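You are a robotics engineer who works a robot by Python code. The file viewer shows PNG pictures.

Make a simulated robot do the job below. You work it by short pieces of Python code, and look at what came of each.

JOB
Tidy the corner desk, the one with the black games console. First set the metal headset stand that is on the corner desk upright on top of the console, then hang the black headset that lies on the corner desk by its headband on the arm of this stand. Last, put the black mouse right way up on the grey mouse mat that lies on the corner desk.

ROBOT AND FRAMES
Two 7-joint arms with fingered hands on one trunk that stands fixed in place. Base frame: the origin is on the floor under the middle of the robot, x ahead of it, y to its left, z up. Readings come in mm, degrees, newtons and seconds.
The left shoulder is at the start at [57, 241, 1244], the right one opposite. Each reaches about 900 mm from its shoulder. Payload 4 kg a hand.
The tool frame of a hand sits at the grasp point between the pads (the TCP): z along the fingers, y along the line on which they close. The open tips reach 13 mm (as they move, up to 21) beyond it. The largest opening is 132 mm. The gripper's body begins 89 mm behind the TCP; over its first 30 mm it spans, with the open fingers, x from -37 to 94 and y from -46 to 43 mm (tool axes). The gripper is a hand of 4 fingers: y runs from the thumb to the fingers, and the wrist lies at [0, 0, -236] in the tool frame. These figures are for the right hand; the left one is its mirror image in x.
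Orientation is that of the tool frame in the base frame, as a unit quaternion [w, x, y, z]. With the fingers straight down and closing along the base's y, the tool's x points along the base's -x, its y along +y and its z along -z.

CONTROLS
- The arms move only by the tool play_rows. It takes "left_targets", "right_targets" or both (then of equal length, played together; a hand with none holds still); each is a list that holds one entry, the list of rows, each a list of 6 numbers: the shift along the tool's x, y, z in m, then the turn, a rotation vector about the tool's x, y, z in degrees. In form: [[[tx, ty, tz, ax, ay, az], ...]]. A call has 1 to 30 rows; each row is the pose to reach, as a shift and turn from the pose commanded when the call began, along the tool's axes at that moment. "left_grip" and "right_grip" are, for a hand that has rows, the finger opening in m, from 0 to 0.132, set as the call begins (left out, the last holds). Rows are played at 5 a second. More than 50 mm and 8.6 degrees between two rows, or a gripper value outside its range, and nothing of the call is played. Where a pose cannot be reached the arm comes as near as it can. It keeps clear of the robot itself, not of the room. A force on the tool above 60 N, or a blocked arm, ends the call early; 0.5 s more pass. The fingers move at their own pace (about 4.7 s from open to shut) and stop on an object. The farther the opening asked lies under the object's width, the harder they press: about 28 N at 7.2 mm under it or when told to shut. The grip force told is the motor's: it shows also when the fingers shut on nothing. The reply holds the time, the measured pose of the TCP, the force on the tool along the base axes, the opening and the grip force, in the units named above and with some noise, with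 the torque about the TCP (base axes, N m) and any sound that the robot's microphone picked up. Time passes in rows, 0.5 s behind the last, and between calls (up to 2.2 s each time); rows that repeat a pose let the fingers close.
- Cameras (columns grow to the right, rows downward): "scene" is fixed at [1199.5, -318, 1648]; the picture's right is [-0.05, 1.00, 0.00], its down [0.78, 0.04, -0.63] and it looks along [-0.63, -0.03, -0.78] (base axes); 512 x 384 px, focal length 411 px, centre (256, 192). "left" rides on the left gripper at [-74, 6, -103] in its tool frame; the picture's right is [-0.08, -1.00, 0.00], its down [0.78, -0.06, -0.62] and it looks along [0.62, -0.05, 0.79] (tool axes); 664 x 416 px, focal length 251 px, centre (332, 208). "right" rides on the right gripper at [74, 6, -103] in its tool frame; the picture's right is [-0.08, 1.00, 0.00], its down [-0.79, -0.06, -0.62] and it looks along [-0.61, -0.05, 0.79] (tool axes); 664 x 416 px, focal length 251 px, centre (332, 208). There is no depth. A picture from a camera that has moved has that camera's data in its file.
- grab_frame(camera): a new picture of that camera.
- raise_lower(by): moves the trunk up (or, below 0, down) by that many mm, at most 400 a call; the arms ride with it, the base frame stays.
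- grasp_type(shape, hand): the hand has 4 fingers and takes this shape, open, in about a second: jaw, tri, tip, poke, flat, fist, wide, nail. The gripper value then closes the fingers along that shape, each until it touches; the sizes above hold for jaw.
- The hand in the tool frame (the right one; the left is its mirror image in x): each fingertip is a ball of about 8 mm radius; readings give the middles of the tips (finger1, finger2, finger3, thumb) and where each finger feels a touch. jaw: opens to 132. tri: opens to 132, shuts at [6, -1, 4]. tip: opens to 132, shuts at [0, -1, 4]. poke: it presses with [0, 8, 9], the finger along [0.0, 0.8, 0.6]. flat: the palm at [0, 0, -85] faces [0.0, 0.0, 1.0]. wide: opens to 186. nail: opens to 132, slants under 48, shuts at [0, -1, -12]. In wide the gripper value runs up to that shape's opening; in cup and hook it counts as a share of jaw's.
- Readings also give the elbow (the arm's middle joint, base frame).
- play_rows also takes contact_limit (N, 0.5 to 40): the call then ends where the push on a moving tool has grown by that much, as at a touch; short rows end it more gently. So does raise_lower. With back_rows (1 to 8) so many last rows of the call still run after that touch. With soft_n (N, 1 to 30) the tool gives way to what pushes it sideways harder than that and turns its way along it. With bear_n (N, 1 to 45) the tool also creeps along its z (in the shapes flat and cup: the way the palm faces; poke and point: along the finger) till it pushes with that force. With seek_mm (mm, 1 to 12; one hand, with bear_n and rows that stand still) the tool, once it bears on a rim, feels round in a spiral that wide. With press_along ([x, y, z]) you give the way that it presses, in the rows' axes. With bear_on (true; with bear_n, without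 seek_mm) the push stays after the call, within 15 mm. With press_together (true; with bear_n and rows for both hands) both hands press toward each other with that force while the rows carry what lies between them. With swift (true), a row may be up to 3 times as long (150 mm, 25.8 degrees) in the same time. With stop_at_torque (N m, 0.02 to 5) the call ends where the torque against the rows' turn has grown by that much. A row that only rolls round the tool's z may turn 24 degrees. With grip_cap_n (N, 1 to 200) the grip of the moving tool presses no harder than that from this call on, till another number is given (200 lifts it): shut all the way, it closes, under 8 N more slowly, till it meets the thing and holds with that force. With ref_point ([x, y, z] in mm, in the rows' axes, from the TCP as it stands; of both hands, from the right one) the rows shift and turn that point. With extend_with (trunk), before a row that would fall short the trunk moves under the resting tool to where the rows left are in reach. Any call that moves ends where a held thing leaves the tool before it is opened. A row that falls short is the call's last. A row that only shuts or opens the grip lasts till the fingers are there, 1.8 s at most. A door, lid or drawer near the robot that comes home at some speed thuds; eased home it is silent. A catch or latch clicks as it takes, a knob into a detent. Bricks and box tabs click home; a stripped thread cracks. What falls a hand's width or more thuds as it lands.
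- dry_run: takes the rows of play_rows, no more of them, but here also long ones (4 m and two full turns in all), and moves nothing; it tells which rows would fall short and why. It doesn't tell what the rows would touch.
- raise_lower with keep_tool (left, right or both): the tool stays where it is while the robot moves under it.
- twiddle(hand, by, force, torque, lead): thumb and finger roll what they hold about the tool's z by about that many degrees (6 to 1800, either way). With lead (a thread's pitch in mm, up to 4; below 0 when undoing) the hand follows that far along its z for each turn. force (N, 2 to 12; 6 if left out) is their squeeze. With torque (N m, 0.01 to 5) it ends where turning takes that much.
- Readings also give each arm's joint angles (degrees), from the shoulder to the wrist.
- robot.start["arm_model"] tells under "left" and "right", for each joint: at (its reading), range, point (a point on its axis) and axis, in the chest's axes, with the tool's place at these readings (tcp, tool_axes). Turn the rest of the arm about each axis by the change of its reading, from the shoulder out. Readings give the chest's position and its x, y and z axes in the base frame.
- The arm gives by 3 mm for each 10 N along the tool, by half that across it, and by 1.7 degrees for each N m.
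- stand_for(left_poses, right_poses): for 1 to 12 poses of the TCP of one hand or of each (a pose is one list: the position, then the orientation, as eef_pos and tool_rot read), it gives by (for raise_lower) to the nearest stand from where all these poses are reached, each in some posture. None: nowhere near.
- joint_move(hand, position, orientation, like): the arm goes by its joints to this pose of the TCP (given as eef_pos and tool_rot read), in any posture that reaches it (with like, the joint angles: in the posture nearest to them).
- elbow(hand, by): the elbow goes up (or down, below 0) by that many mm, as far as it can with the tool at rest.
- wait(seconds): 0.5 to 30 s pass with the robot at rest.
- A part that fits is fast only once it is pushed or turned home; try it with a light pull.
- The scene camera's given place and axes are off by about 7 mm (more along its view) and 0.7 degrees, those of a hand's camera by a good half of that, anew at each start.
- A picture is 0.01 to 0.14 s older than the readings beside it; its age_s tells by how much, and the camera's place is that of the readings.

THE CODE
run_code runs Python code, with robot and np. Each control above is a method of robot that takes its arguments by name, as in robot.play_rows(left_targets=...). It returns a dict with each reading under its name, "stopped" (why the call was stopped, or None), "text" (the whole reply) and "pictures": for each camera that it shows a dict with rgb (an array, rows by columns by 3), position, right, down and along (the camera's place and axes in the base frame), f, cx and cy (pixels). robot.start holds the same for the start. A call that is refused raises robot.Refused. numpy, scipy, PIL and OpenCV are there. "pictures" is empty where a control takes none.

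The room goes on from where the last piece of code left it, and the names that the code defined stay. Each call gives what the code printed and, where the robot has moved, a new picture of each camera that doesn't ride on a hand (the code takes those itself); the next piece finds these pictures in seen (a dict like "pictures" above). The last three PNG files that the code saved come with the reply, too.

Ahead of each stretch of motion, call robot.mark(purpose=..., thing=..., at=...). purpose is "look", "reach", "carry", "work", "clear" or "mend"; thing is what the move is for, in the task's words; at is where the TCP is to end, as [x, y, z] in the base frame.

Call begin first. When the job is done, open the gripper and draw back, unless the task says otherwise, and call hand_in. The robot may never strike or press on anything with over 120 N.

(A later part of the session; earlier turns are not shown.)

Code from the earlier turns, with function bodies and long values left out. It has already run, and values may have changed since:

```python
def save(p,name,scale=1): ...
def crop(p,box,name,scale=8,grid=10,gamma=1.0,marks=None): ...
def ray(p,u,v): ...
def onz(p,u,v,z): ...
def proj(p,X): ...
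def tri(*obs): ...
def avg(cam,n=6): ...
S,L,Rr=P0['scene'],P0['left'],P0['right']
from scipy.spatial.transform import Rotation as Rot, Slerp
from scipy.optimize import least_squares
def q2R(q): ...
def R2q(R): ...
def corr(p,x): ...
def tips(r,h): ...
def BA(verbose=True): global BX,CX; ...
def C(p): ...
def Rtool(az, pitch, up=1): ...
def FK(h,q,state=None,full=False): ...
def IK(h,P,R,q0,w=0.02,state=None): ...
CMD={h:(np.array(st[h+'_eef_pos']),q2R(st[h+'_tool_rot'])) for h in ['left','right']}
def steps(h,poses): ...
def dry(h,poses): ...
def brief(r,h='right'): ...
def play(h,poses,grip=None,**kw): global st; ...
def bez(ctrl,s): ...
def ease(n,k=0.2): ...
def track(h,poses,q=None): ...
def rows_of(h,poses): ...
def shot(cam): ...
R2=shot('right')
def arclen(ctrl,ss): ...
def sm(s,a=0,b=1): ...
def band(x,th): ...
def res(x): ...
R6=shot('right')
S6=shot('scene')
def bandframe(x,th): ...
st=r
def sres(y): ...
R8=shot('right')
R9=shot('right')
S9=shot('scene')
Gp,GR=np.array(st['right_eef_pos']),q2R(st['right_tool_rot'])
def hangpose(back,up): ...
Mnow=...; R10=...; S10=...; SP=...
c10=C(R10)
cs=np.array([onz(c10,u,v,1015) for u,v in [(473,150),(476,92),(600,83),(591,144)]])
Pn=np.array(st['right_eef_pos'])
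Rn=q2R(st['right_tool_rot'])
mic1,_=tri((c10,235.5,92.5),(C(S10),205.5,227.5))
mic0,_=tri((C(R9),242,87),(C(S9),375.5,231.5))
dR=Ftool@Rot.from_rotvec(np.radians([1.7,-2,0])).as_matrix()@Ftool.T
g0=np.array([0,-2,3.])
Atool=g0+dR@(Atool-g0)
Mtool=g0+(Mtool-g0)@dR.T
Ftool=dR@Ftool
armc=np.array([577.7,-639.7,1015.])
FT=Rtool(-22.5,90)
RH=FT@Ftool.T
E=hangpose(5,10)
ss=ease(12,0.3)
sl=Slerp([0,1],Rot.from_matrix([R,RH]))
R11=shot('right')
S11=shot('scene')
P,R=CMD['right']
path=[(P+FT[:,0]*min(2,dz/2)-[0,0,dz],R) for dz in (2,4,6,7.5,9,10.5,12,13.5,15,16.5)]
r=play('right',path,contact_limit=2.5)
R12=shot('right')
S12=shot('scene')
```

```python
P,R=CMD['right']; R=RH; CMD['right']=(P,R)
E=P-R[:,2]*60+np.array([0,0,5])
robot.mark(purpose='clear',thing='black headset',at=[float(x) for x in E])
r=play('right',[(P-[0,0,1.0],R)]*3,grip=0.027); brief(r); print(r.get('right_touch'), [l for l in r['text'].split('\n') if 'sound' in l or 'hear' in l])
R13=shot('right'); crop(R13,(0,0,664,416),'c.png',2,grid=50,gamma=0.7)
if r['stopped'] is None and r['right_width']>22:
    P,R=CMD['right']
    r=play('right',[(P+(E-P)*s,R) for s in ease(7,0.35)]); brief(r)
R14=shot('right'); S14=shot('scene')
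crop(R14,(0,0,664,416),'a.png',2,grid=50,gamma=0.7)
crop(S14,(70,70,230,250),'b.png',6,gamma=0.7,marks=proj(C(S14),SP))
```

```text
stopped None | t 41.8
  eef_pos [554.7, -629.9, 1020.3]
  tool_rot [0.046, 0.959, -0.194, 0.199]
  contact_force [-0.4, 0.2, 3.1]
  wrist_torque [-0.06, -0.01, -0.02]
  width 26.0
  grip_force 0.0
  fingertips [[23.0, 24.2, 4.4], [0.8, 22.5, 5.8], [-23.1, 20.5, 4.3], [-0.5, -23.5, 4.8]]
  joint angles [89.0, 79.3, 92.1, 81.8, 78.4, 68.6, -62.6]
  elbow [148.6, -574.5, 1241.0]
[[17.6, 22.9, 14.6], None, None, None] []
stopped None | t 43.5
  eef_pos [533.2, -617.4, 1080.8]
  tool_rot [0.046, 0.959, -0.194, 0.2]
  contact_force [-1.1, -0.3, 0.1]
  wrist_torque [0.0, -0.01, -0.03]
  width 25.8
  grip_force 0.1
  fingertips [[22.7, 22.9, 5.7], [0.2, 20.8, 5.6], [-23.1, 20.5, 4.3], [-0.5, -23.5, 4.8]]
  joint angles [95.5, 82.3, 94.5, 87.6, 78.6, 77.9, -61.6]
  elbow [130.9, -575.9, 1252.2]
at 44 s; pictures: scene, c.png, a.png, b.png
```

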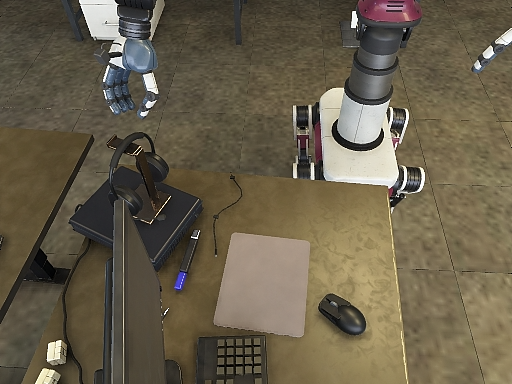

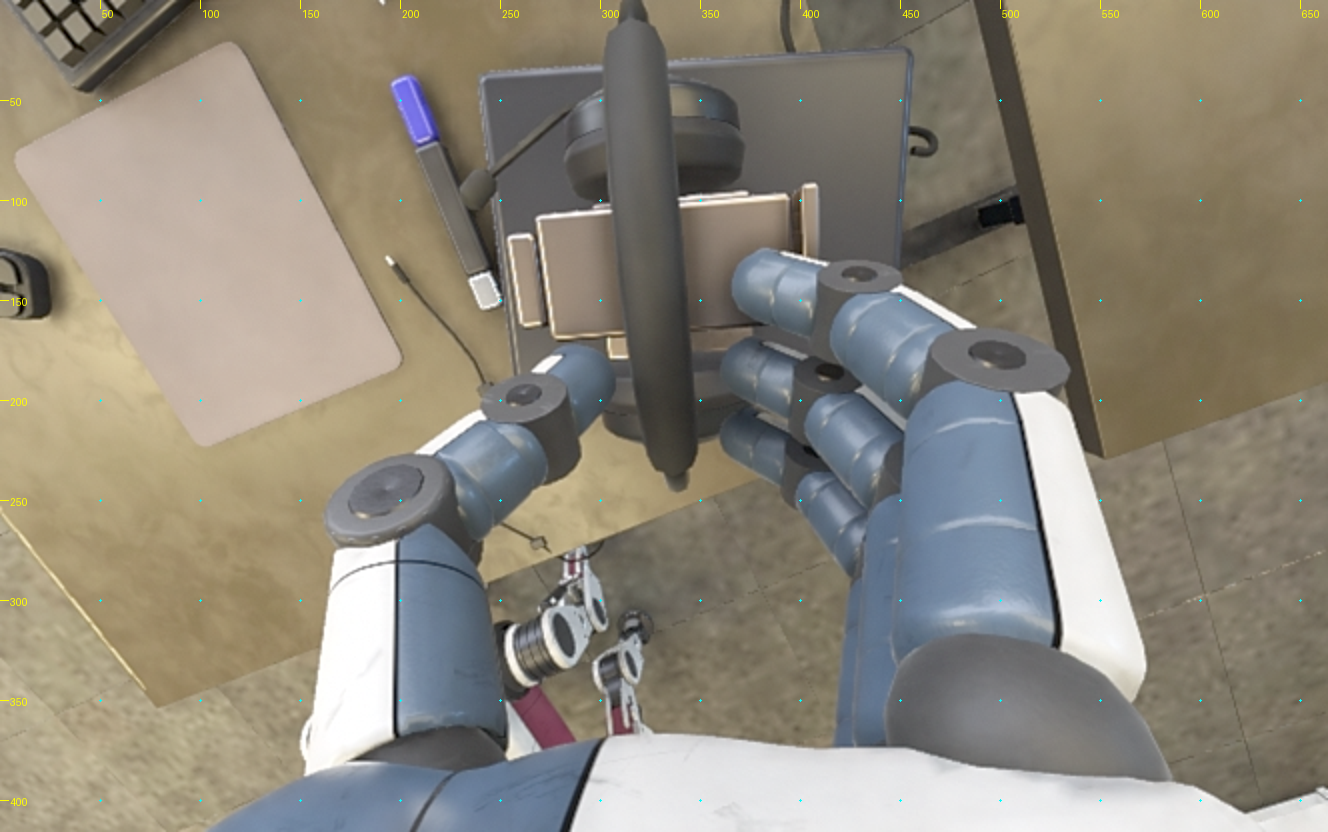

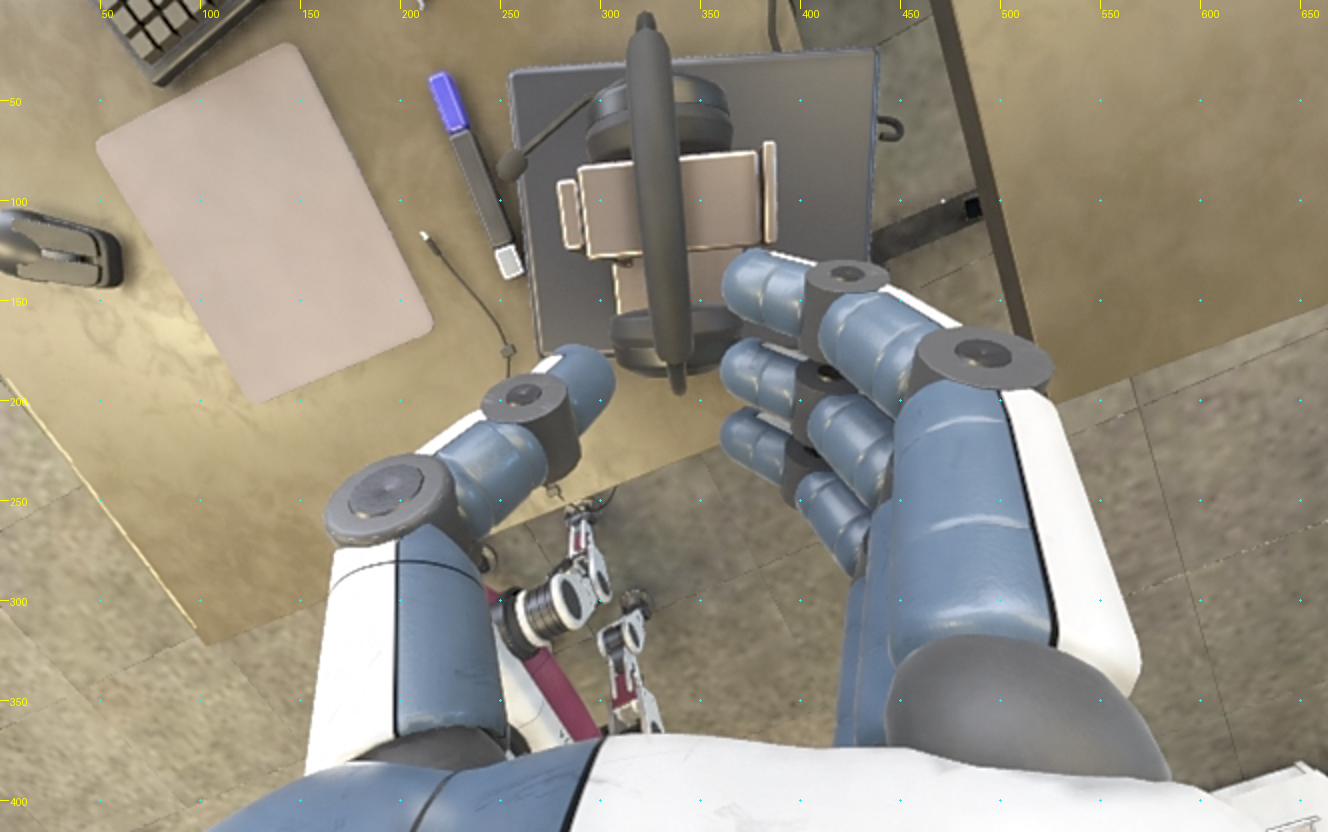

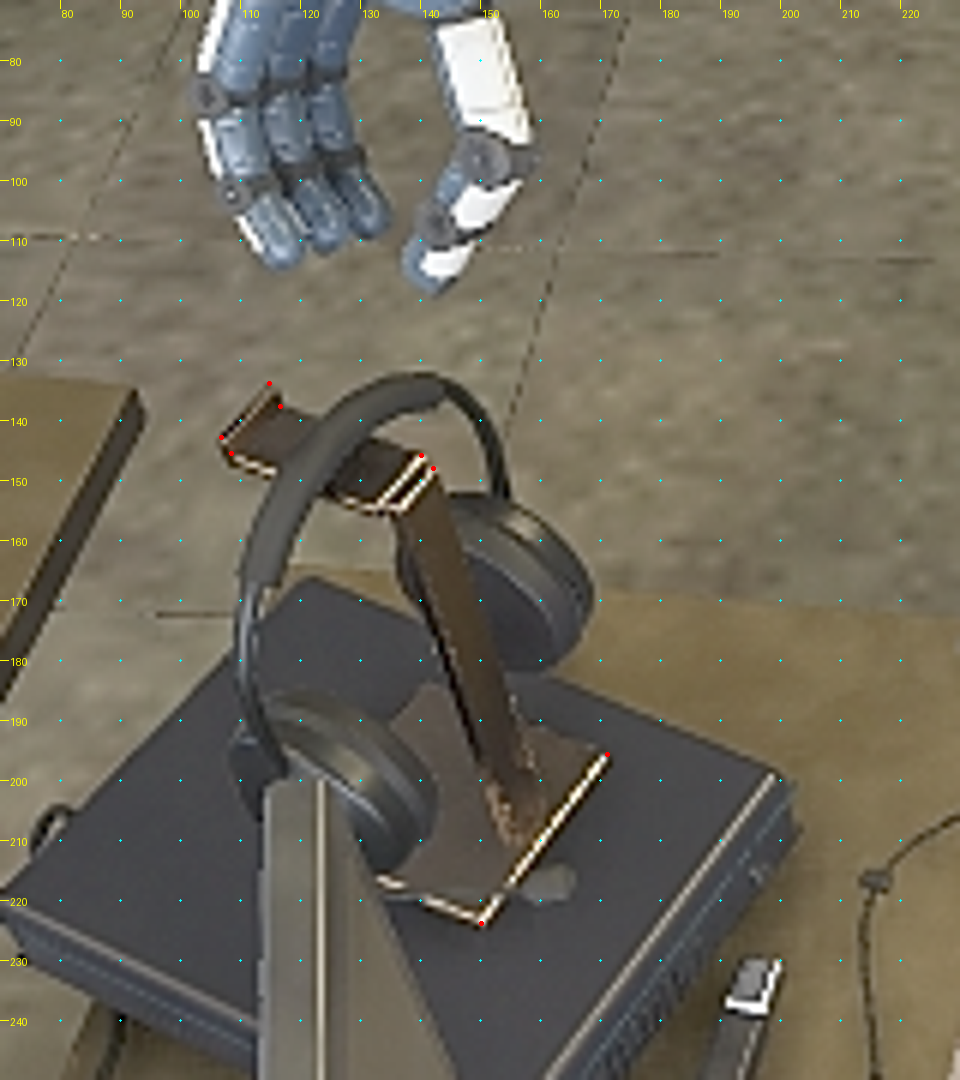

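```python
print('wheel',tri((C(S14),333.7,303.7),(C(R10),81,128),(C(R2),281,141)))
crop(R10,(20,85,130,165),'a.png',9,gamma=0.6)
crop(R2,(230,115,320,180),'b.png',10,gamma=0.6)
crop(S14,(300,275,385,350),'c.png',10,gamma=0.6)
for pitch in (60,65,70,75,80,85):
    print(pitch,robot.stand_for(right_poses=[[833,-149,763]+R2q(Rtool(48,pitch))])['text'],robot.stand_for(right_poses=[[825,-158,830]+R2q(Rtool(48,pitch))])['text'])
print(st['trunk travel left (down, up)'],st['chest position'],st['chest axes'])
```

```text
wheel (array([ 814.9, -166.2,  769.4]), [1.3, 1.6, 2.4])
60 by: -200.0 by: -200.0
65 by: -200.0 by: -200.0
70 by: -200.0 by: -200.0
75 by: -200.0 by: -200.0
80 by: None by: -200.0
85 by: None by: None
[-255.0, 96.0] [36.2, -0.1, 1243.0] [[0.9996, 0.0, -0.0267], [0.0, 1.0, -0.0001], [0.0267, 0.0001, 0.9996]]
at 44 s; pictures: scene, a.png, b.png, c.png
```

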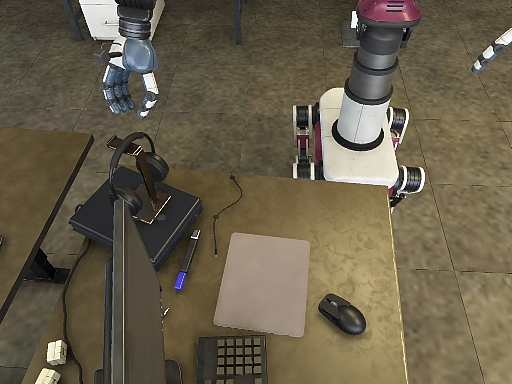

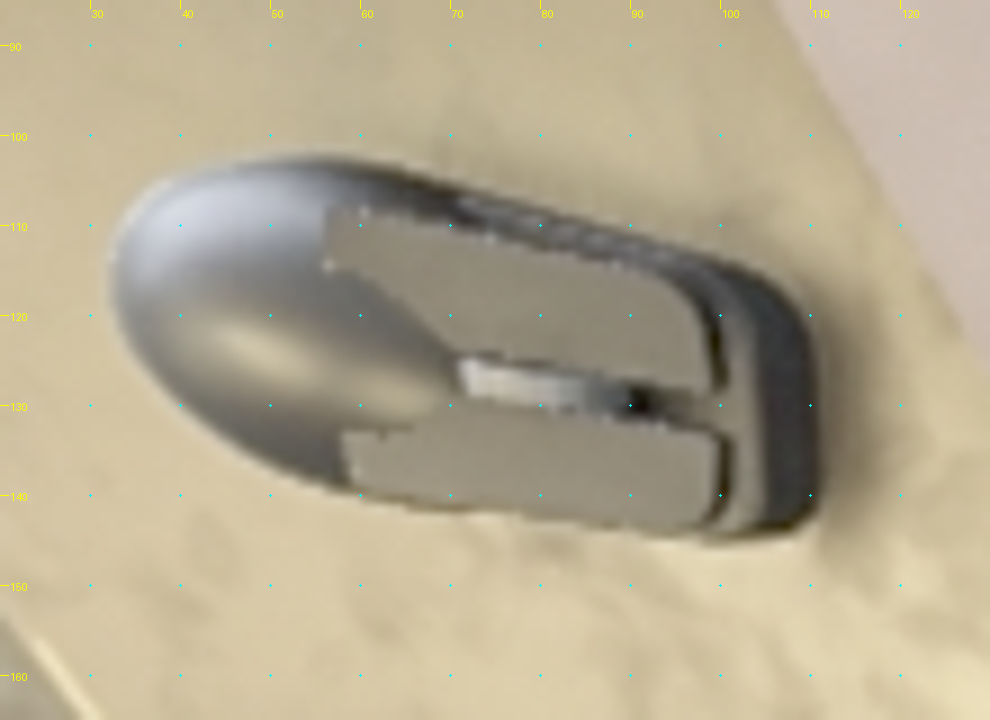

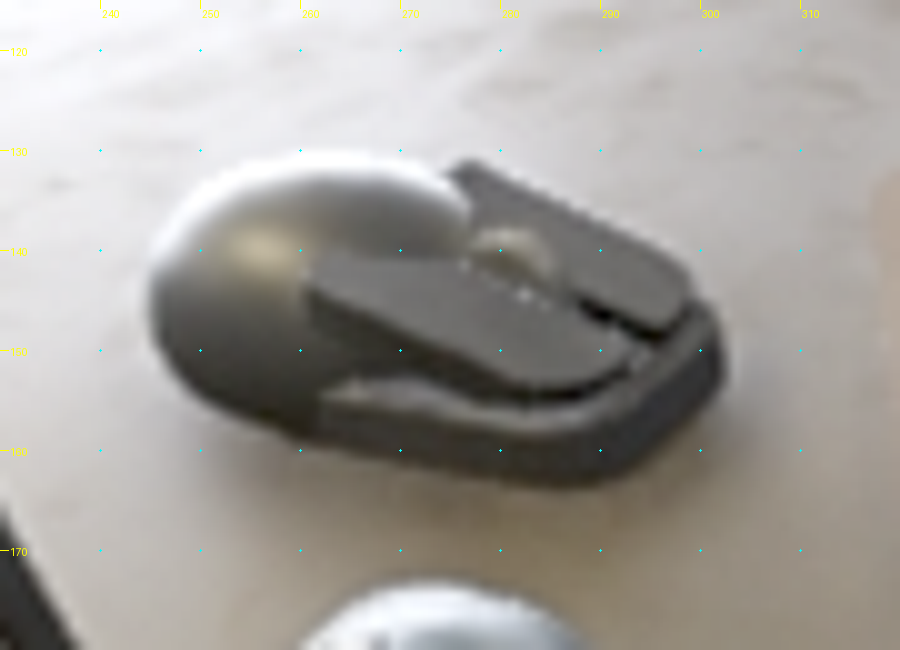

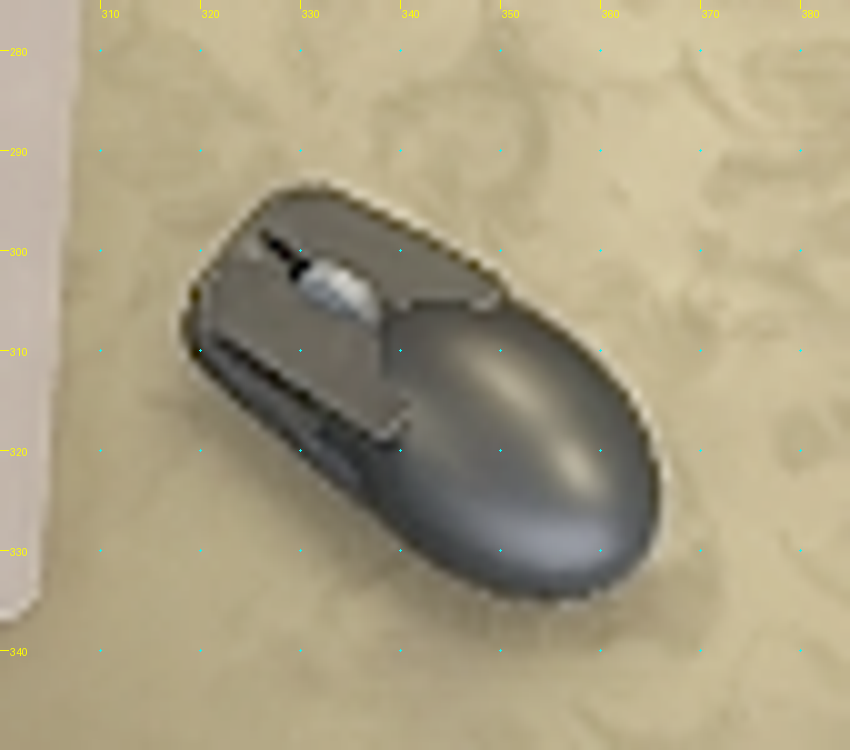

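```python
print('btn rear R',tri((C(S14),350.3,304),(C(R10),59,138.5),(C(R2),260.7,142.5)))
print('btn rear L',tri((C(S14),338.7,318.7),(C(R10),56.5,108),(C(R2),277,131)))
print('gap front',tri((C(S14),325.3,297.7),(C(R10),99.5,131),(C(R2),294,149.5)))
msil=[(C(S14),[(355,307.2),(360,311),(364,316.5),(366,323),(365,329),(361,333.3),(355,335),(348,333.7),(342,330)]),
(C(R10),[(55,102.3),(45,103),(37,106.5),(32.5,113),(33,121),(38,129),(46,135),(55,139)]),
(C(R2),[(245,145),(246.5,150.5),(251,155),(257,158),(248,137),(255,131.5),(264,130),(271,131)])]
def eres(x,sil):
    c=x[:3]; R=Rot.from_euler('z',x[3],degrees=True).as_matrix(); ax=x[4:7]; out=[]
    for p,uv in sil:
        for u,v in uv:
            o,d=ray(p,u,v); o=(R.T@(o-c))/ax; d=(R.T@d)/ax; d/=np.linalg.norm(d)
            out.append((np.linalg.norm(o-(o@d)*d)-1)*30)
    return np.array(out)
s=least_squares(eres,[845,-135,758,48,42,31,19],args=(msil,)); ME=s.x; print(ME.round(1),s.fun.round(1))
for n in ['m1','m2','m3','m4']: print(BX[n].round(1))
```

```text
btn rear R (array([ 815.7, -130. ,  774.4]), [1.4, 1.8, 0.6])
btn rear L (array([ 851.4, -159. ,  774.3]), [0.7, 0.7, 0.2])
gap front (array([ 798.8, -184.2,  760.3]), [0.8, 1.1, 0.7])
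[ 843.8 -131.2  754.6   53.6   37.8   30.    25.6] [-0.6 -0.7 -0.9 -0.6 -0.2  0.4  0.9  1.   0.3 -1.1 -0.9 -0.4 -0.   0.4
  1.1  1.2  1.4  0.   0.4 -0.3 -0.9 -0.9 -0.2 -0.1  0.3]
[ 617.5 -416.6  744.1]
[ 636.3 -211.7  744. ]
[ 867.2 -439.3  744. ]
[ 886.6 -233.5  744.1]
at 44 s; pictures: none, as the robot has not moved
```

```python
RM=Rtool(50,73); mg=np.array([838,-139,759.])
P,R=CMD['right']; E=np.array([715,-245,1075.])
ss=ease(18,0.25); sl=Slerp([0,1],Rot.from_matrix([R,RM]))
path=[(p,sl(sm(s,0.03,1)).as_matrix()) for p,s in zip(arclen([P,P+[10,130,30],E+[-70,-90,10],E],ss),ss)]
d=dry('right',path)
if 'every row' in d['text']:
    robot.mark(purpose='reach',thing='black mouse',at=[float(x) for x in mg])
    r=play('right',path,grip=0.088); brief(r)
    if r['stopped'] is None:
        r=robot.raise_lower(by=-210); st=r; print(r['text'])
        for h in CMD: CMD[h]=(np.array(r[h+'_eef_pos']),q2R(r[h+'_tool_rot']))
R15=shot('right'); S15=shot('scene'); crop(R15,(0,0,664,416),'a.png',2,grid=50,gamma=0.7)
```

```text
steps 18 (np.float64(31.3), np.float64(8.3))
every row is in reach
right fingertips at the last pose, as now bent (base frame): [[747.0, -238.0, 1077.0], [732.0, -254.0, 1071.0], [718.0, -271.0, 1065.0], [697.0, -226.0, 1072.0]]
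stopped None | t 47.4
  eef_pos [715.3, -241.9, 1076.4]
  tool_rot [-0.065, 0.898, 0.415, 0.133]
  contact_force [0.0, 0.3, -0.3]
  wrist_torque [0.03, 0.01, 0.04]
  width 84.4
  grip_force 0.1
  fingertips [[23.2, 52.4, 5.3], [-0.1, 51.5, 5.3], [-23.5, 52.0, 5.7], [-0.3, -54.1, 4.0]]
  joint angles [94.5, 30.0, 96.5, 52.4, 95.1, 82.9, -117.3]
  elbow [366.2, -388.1, 1259.7]
clock: 50.6
left_eef_pos: [441.1, 178.3, 930.7]
left_tool_rot: [0.0, -0.001, 1.0, -0.001]
left_contact_force: [-0.2, -0.2, -0.3]
left_wrist_torque: [0.01, 0.05, -0.05]
left_width: 131.7
left_grip_force: 0.0
left_shape: jaw
left_fingertips: [[-22.5, 74.1, 4.7], [-0.4, 73.7, 5.2], [23.0, 73.8, 4.7], [0.6, -75.5, 3.3]]
left_joint angles: [169.8, 49.4, 68.3, 136.3, 123.6, 81.0, -11.9]
left_elbow: [350.4, 483.7, 1194.7]
right_eef_pos: [715.2, -240.7, 865.6]
right_tool_rot: [-0.062, 0.896, 0.418, 0.133]
right_contact_force: [-0.2, 0.3, 0.0]
right_wrist_torque: [-0.01, -0.03, 0.02]
right_width: 84.4
right_grip_force: 0.1
right_shape: jaw
right_fingertips: [[23.2, 52.4, 5.3], [-0.1, 51.5, 5.3], [-23.5, 52.0, 5.7], [-0.3, -54.1, 4.0]]
right_joint angles: [130.6, 50.6, 87.9, 93.4, 98.5, 78.3, -97.2]
right_elbow: [419.2, -488.0, 1060.1]
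trunk travel left (down, up): [-45.0, 306.0]
chest position: [164.3, -0.8, 1033.3]
chest axes: [[0.8572, 0.0, -0.5151], [0.0, 1.0, 0.0001], [0.5151, -0.0001, 0.8572]]
at 51 s; pictures: scene, a.png
```

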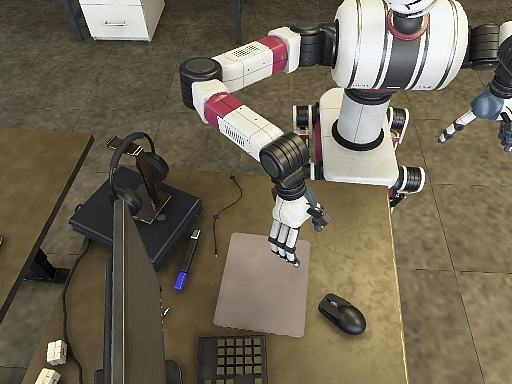

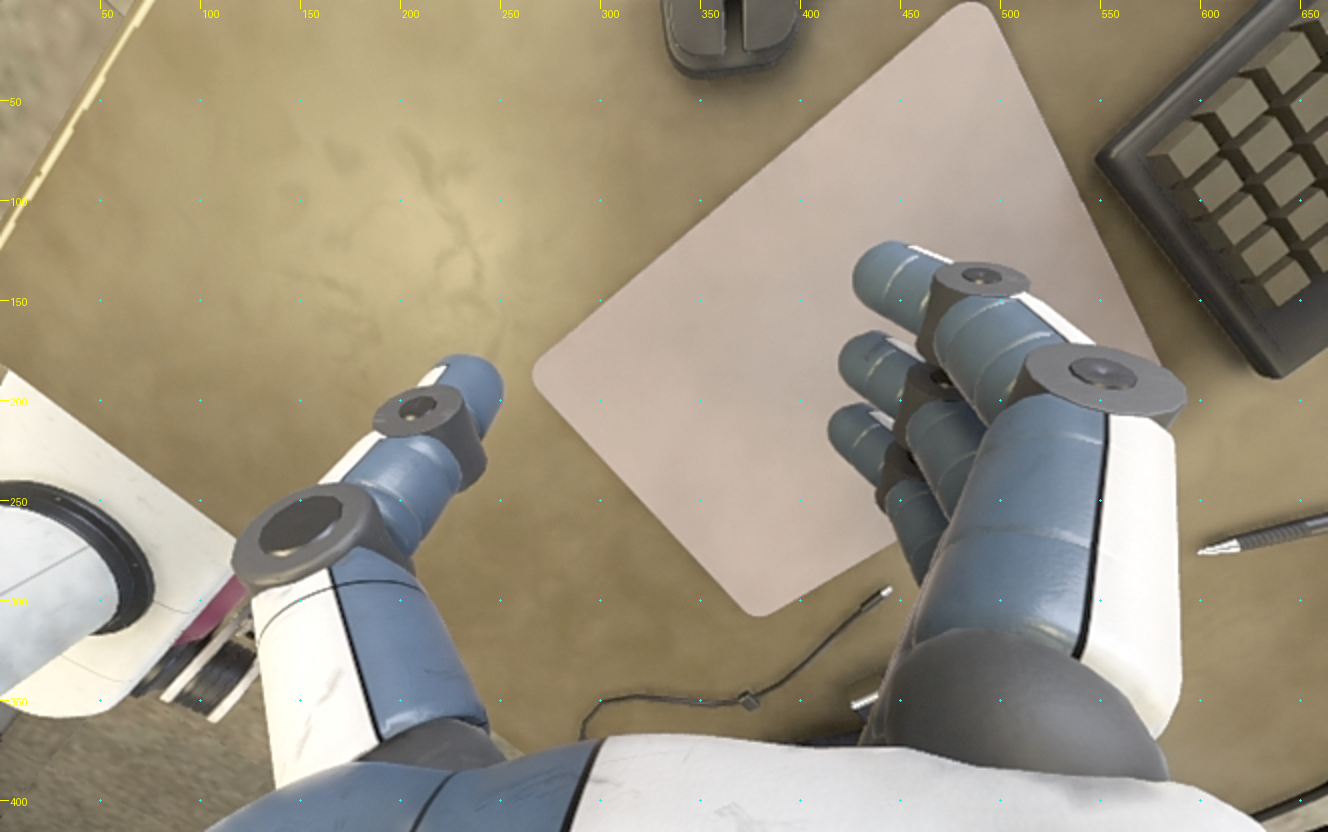

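```python
P,R=CMD['right']; pre=mg-RM[:,2]*50
ss=ease(10,0.3); sl=Slerp([0,1],Rot.from_matrix([R,RM]))
path=[(p,sl(s).as_matrix()) for p,s in zip(arclen([P,pre-RM[:,2]*45,pre],ss),np.clip(ss,0,1))]
d=dry('right',path+[(mg,RM)])
if 'every row' in d['text']:
    r=play('right',path); brief(r)
R16=shot('right'); S16=shot('scene')
crop(R16,(170,0,520,260),'a.png',4,grid=20,gamma=0.6,marks=proj(C(R16),[mg,[815.7,-130,774.4],[851.4,-159,774.3],[798.8,-184.2,760.3]]))
print('plug',tri((C(R15),443,296),(C(S15),215.8,255.7),(C(R10),273.5,117)))
print('m2',tri((C(R15),261,185),(C(S),310.5,240.8),(C(R8),400.5,43)))
```

```text
steps 11 (np.float64(50.0), np.float64(0.0))
every row is in reach
right fingertips at the last pose, as now bent (base frame): [[893.0, -155.0, 762.0], [879.0, -172.0, 755.0], [864.0, -189.0, 748.0], [797.0, -104.0, 757.0]]
stopped None | t 53.0
  eef_pos [828.8, -151.4, 807.2]
  tool_rot [-0.062, 0.896, 0.419, 0.132]
  contact_force [0.1, 0.9, 1.1]
  wrist_torque [-0.04, 0.0, 0.01]
  width 84.4
  grip_force 0.0
  fingertips [[23.2, 52.4, 5.3], [-0.1, 51.5, 5.3], [-23.5, 52.0, 5.7], [-0.3, -54.1, 4.0]]
  joint angles [123.7, 24.6, 86.5, 58.7, 98.3, 73.1, -106.8]
  elbow [505.2, -354.9, 1037.7]
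plug (array([ 690. , -450. ,  745.7]), [1.5, 1.4, 0.8])
m2 (array([ 636.3, -211.3,  744.8]), [0.7, 0.4, 0.8])
at 53 s; pictures: scene, a.png
```

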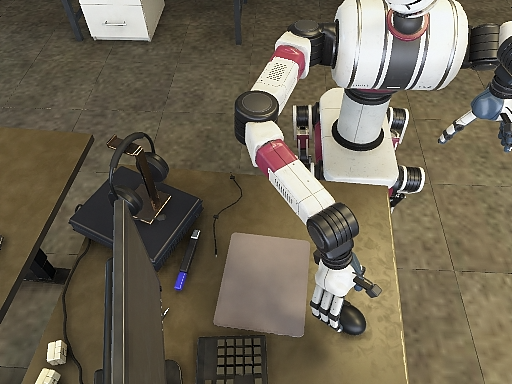

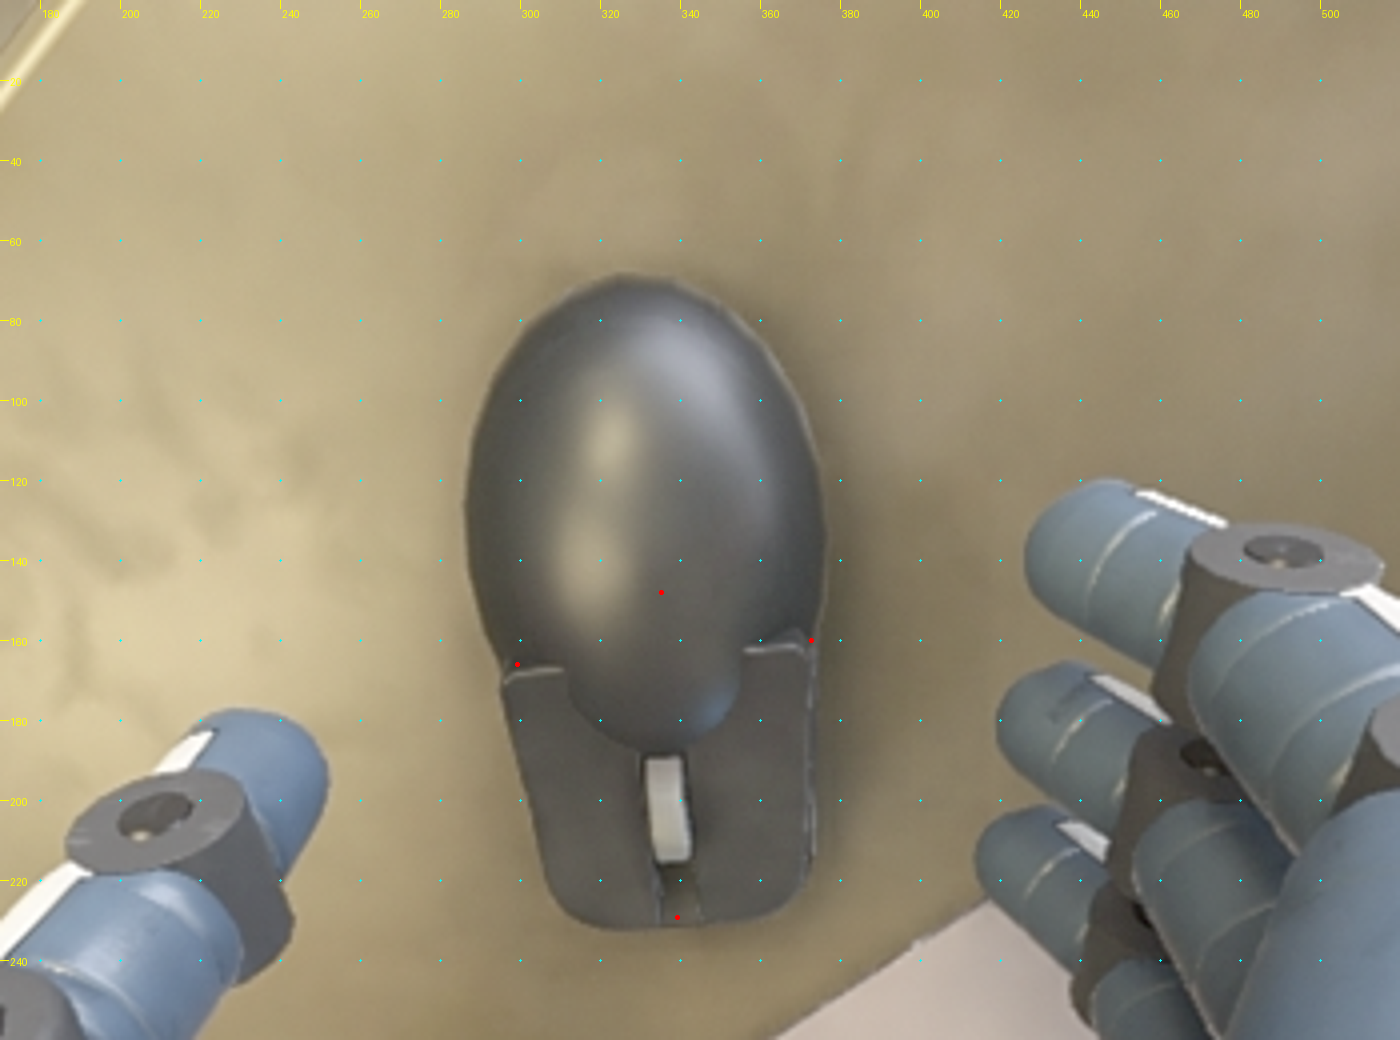

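```python
msil2=msil+[(C(R16),[(290,153),(286.5,135),(287,115),(293,94),(302,81),(315,71),(328,68),(342,71),(355,80),(367,97),(374,115),(376.5,135),(375.5,148)])]
s=least_squares(lambda x:np.r_[eres(x,msil2),(x[3]-50)],ME); ME=s.x; print(ME.round(1),s.fun.round(1))
RM2=Rtool(50,75)
ax=np.array([np.cos(np.radians(50)),np.sin(np.radians(50)),0])
mg=np.array([ME[0],ME[1],762.5])-ax*3+RM2[:,1]*1; print(mg)
P,R=CMD['right']; sl=Slerp([0,1],Rot.from_matrix([R,RM2]))
path=[(P+(mg-P)*s,sl(s).as_matrix()) for s in np.linspace(0.1,1,10)]
d=dry('right',path)
if 'every row' in d['text']:
    robot.mark(purpose='reach',thing='black mouse',at=[float(x) for x in mg])
    r=play('right',path,contact_limit=4); brief(r); print(r.get('right_touch'))
R17=shot('right'); S17=shot('scene')
crop(R17,(170,40,520,330),'a.png',3.5,grid=20,gamma=0.6); crop(S17,(290,250,400,360),'b.png',8,gamma=0.6)
```

```text
[ 842.2 -131.8  754.5   50.2   39.5   30.    26.1] [-1.7 -1.2 -1.  -0.7 -0.4  0.2  1.1  1.7  1.1 -0.2 -0.1 -0.1 -0.   0.3
  1.   1.   0.8 -0.   0.4 -0.6 -1.7 -1.  -0.2  0.1  0.6  0.8  0.7  0.7
  0.8  0.5  0.4  0.2 -0.3 -0.8 -1.3 -1.  -0.7 -0.4  0.2]
[ 841.07414714 -134.70262347  762.5       ]
steps 10 (np.float64(4.9), np.float64(0.2))
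every row is in reach
right fingertips at the last pose, as now bent (base frame): [[896.0, -151.0, 764.0], [882.0, -168.0, 758.0], [867.0, -185.0, 752.0], [800.0, -100.0, 761.0]]
stopped None | t 55.6
  eef_pos [840.0, -135.0, 763.7]
  tool_rot [-0.059, 0.898, 0.42, 0.12]
  contact_force [0.7, -0.8, 0.5]
  wrist_torque [0.01, 0.03, 0.05]
  width 84.4
  grip_force 0.0
  fingertips [[23.2, 52.4, 5.3], [-0.1, 51.5, 5.3], [-23.5, 52.0, 5.7], [-0.3, -54.1, 4.0]]
  joint angles [119.9, 18.7, 85.5, 50.2, 97.8, 71.2, -109.8]
  elbow [515.5, -323.0, 1015.9]
None
at 56 s; pictures: scene, a.png, b.png
```

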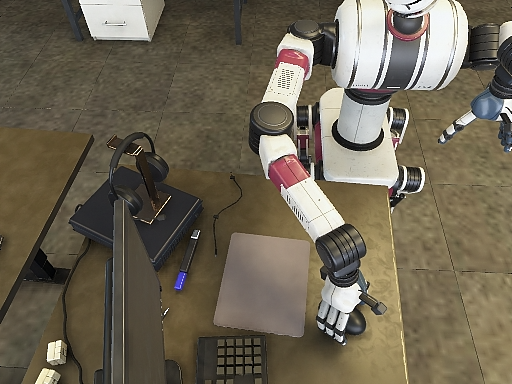

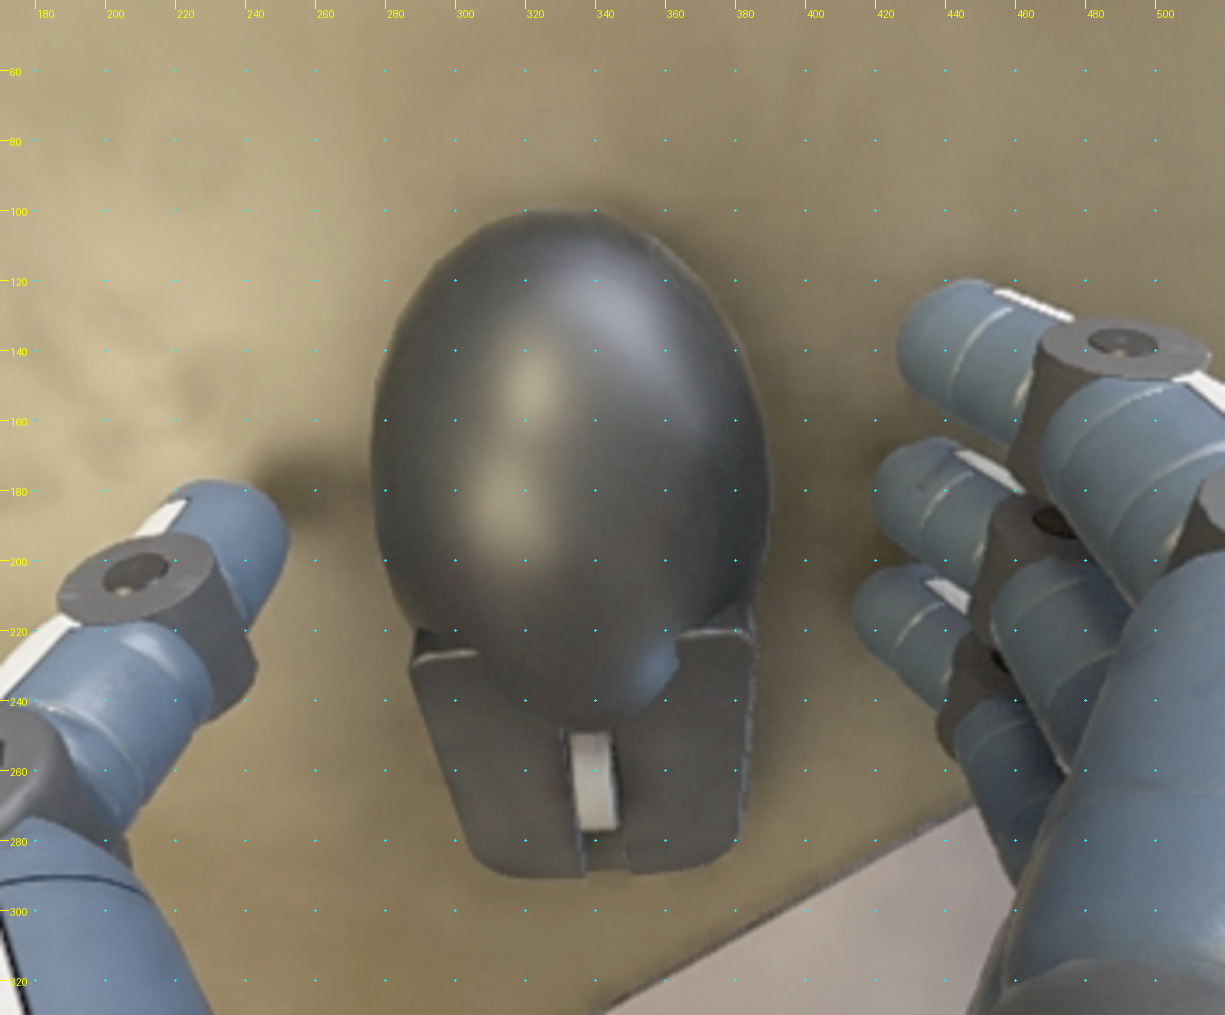

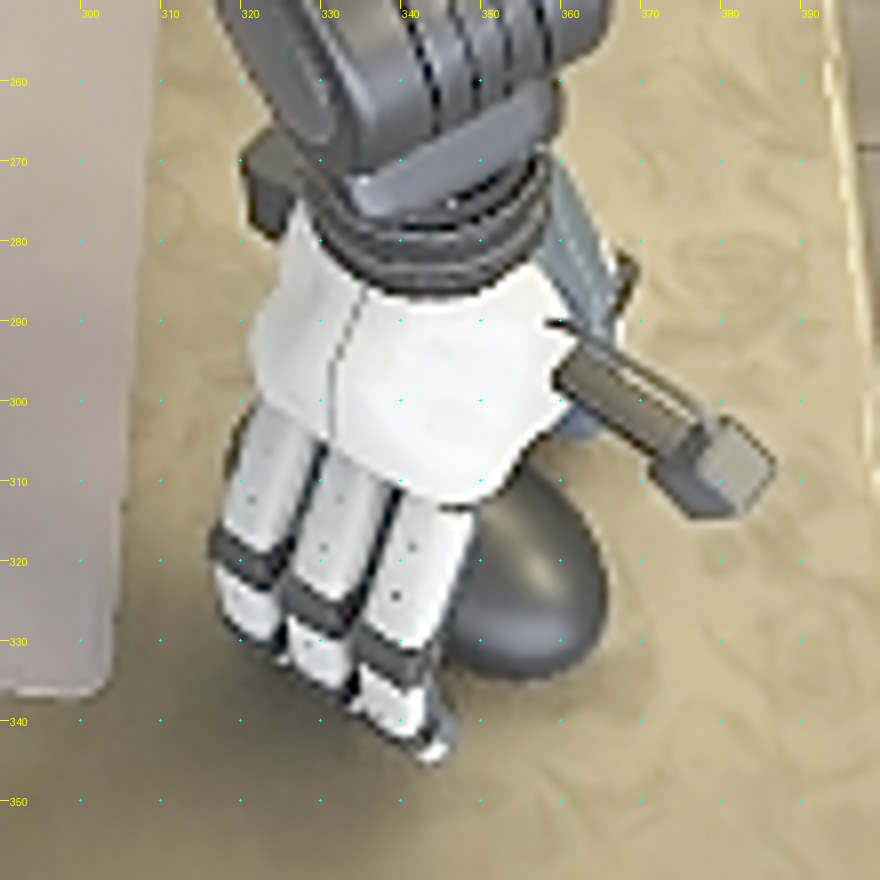

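```python
P,R=CMD['right']; P=P-[0,0,1.5]
r=play('right',[(P,R)]*5,grip=0.04,grip_cap_n=10); brief(r); print(r.get('right_touch'))
R18=shot('right')
crop(R18,(170,40,520,330),'a.png',3.5,grid=20,gamma=0.6)
```

```text
stopped None | t 57.0
  eef_pos [839.9, -134.9, 763.3]
  tool_rot [-0.058, 0.898, 0.42, 0.12]
  contact_force [-0.5, -1.1, 3.0]
  wrist_torque [-0.09, -0.04, 0.04]
  width 53.4
  grip_force 10.0
  fingertips [[23.2, 27.8, 5.0], [0.4, 34.1, 5.1], [-23.2, 32.8, 4.9], [-0.3, -38.5, 3.2]]
  joint angles [119.9, 18.7, 85.4, 50.3, 97.7, 71.1, -109.7]
  elbow [515.5, -323.0, 1015.9]
[[20.2, 21.5, 6.6], [-0.3, 28.3, 6.3], [-24.6, 28.8, 8.7], [-1.2, -31.3, 4.2]]
at 57 s; pictures: scene, a.png
```

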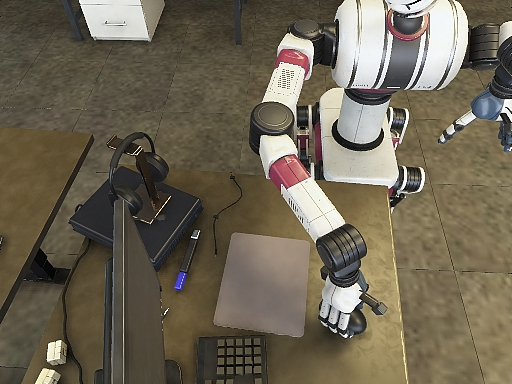

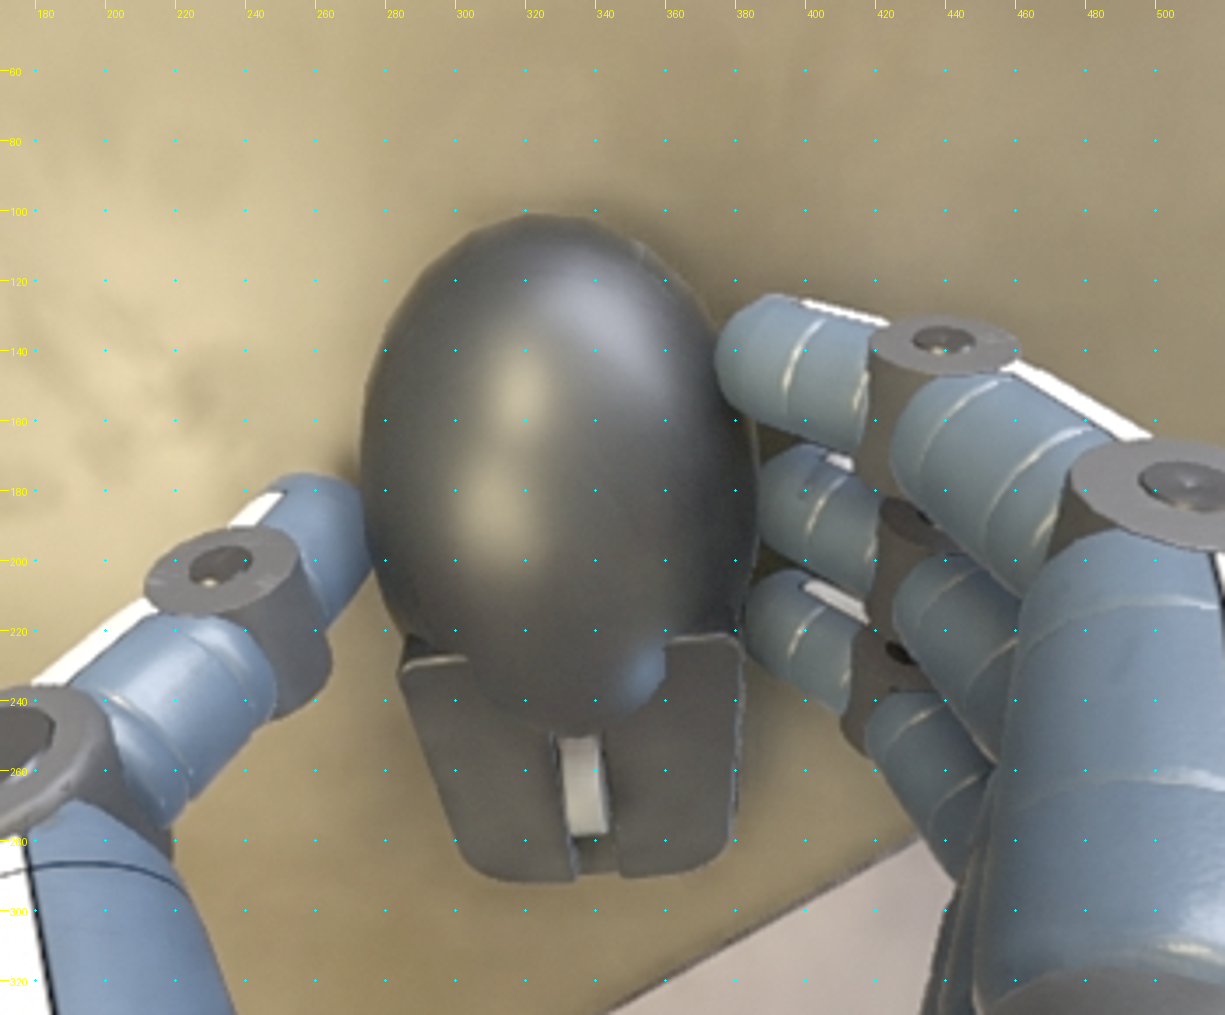

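```python
matc=np.mean([BX[n] for n in ['m1','m2','m3','m4']],0)
AZM=80; RP=Rtool(AZM,75); ax2=np.array([np.cos(np.radians(AZM)),np.sin(np.radians(AZM)),0])
T=np.array([matc[0],matc[1],763.3+3.5])+ax2*16; E=T+[0,0,14]
P,R=CMD['right']; ss=ease(16,0.3); sl=Slerp([0,1],Rot.from_matrix([R,RP]))
path=[(p,sl(sm(s,0.05,0.95)).as_matrix()) for p,s in zip(arclen([P,P+[0,0,65],E+[10,20,45],E],ss),ss)]
d=dry('right',path+[(T-[0,0,5],RP)]); track('right',path)
if 'every row' in d['text']:
    robot.mark(purpose='carry',thing='black mouse',at=[float(x) for x in T])
    r=play('right',path); brief(r); print(r.get('right_touch'))
R19=shot('right'); crop(R19,(0,0,664,416),'a.png',2,grid=50,gamma=0.8)
```

```text
steps 17 (np.float64(20.3), np.float64(4.4))
every row is in reach
right fingertips at the last pose, as now bent (base frame): [[786.0, -292.0, 763.0], [788.0, -315.0, 757.0], [783.0, -337.0, 751.0], [716.0, -303.0, 759.0]]
2 [ 839. -139.  779.] [ 121.   20.   85.   52.   98.   73. -109.] 0.0 [ 515. -328. 1023.]
5 [ 819. -180.  806.] [ 124.   28.   87.   59.  100.   76. -116.] 0.0 [ 500. -372. 1036.]
8 [ 792. -234.  812.] [ 124.   36.   88.   64.  102.   79. -132.] 0.0 [ 478. -416. 1035.]
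11 [ 766. -286.  801.] [ 122.   43.   89.   68.  103.   81. -145.] 0.0 [ 454. -452. 1028.]
14 [ 755. -309.  783.] [ 121.   46.   88.   69.  103.   80. -148.] 0.0 [ 442. -467. 1020.]
15 [ 755. -309.  781.] [ 121.   46.   88.   70.  103.   80. -148.] 0.0 [ 441. -467. 1019.]
stopped None | t 60.8
  eef_pos [753.9, -308.8, 782.0]
  tool_rot [-0.085, 0.76, 0.636, 0.103]
  contact_force [-0.8, -1.0, -1.0]
  wrist_torque [0.01, -0.01, 0.0]
  width 52.5
  grip_force 9.8
  fingertips [[23.1, 27.2, 4.9], [-0.3, 33.4, 5.8], [-22.5, 33.0, 5.2], [0.1, -39.0, 4.2]]
  joint angles [120.7, 46.2, 88.1, 69.5, 103.5, 79.7, -148.0]
  elbow [441.6, -468.4, 1019.7]
[[20.7, 20.8, 6.2], [0.2, 28.3, 6.7], [-22.9, 26.5, 5.3], [0.3, -32.5, 4.6]]
at 61 s; pictures: scene, a.png
```

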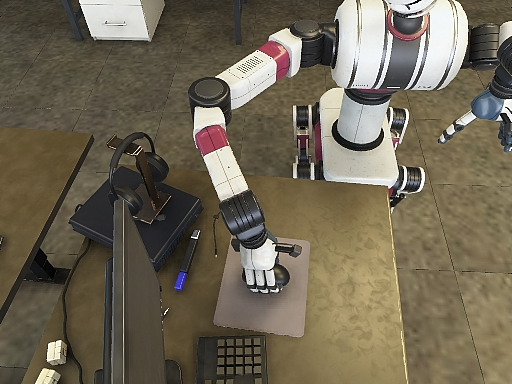

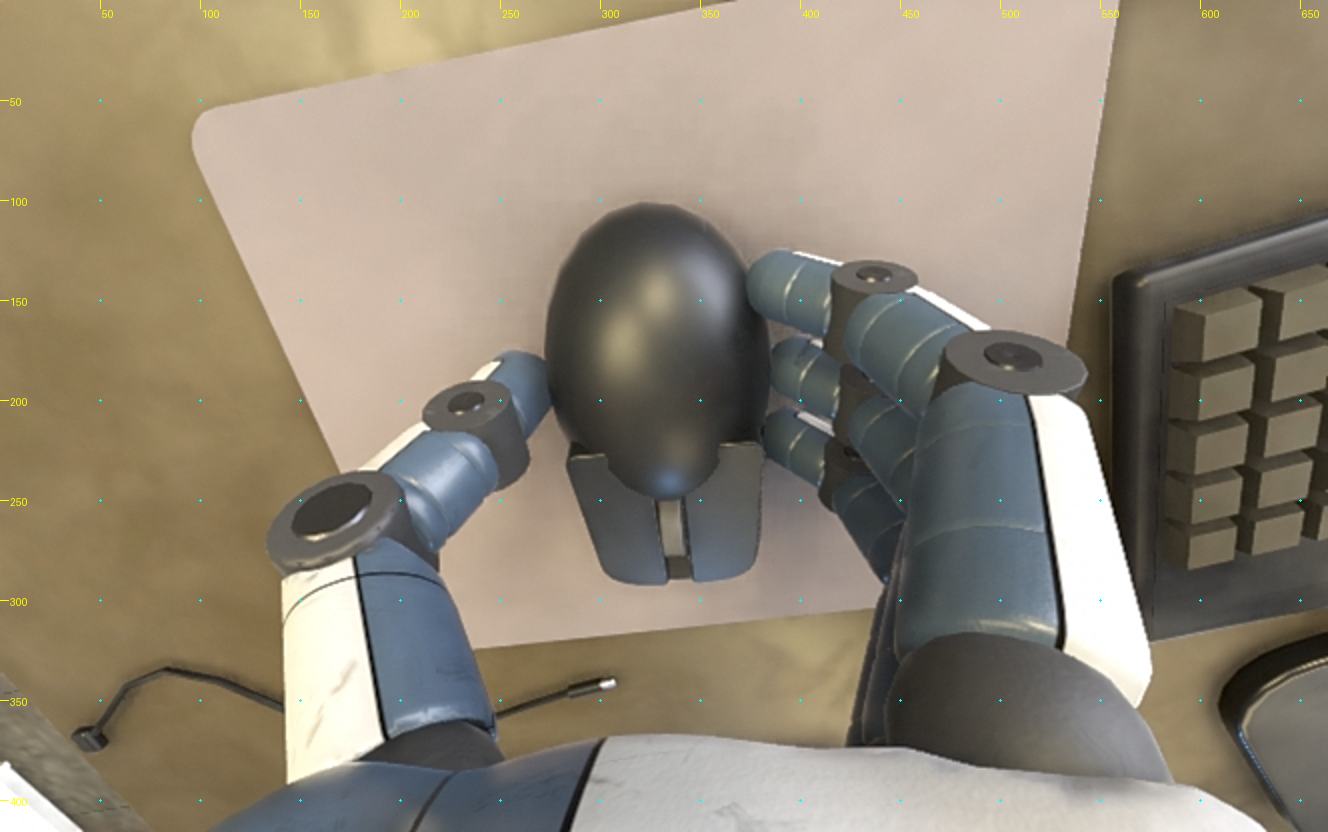

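```python
P,R=CMD['right']
r=play('right',[(P-[0,0,dz],R) for dz in (4,8,11,13,14.5,16,17.5)],contact_limit=2.5); brief(r); print(r.get('right_touch'))
R20=shot('right'); crop(R20,(0,0,664,416),'a.png',2,grid=50,gamma=0.8)
```

```text
stopped stopped in row 7 (right hand): the force on the tool changed by as much as was asked; the commanded pose now lies on the row's line, as far along as the tool got | t 62.7
  eef_pos [753.6, -310.6, 766.3]
  tool_rot [-0.084, 0.76, 0.636, 0.102]
  contact_force [-0.7, 0.1, 0.7]
  wrist_torque [-0.01, 0.0, 0.02]
  width 52.1
  grip_force 10.1
  fingertips [[23.1, 27.2, 4.9], [-0.3, 33.4, 5.8], [-22.5, 33.0, 5.2], [0.1, -39.0, 4.2]]
  joint angles [119.4, 46.3, 87.7, 69.4, 103.1, 78.1, -148.5]
  elbow [440.9, -468.4, 1014.6]
[[19.5, 21.0, 6.7], [0.1, 28.3, 6.9], [-23.8, 26.8, 8.0], [-0.9, -32.5, 4.9]]
at 63 s; pictures: scene, a.png
```

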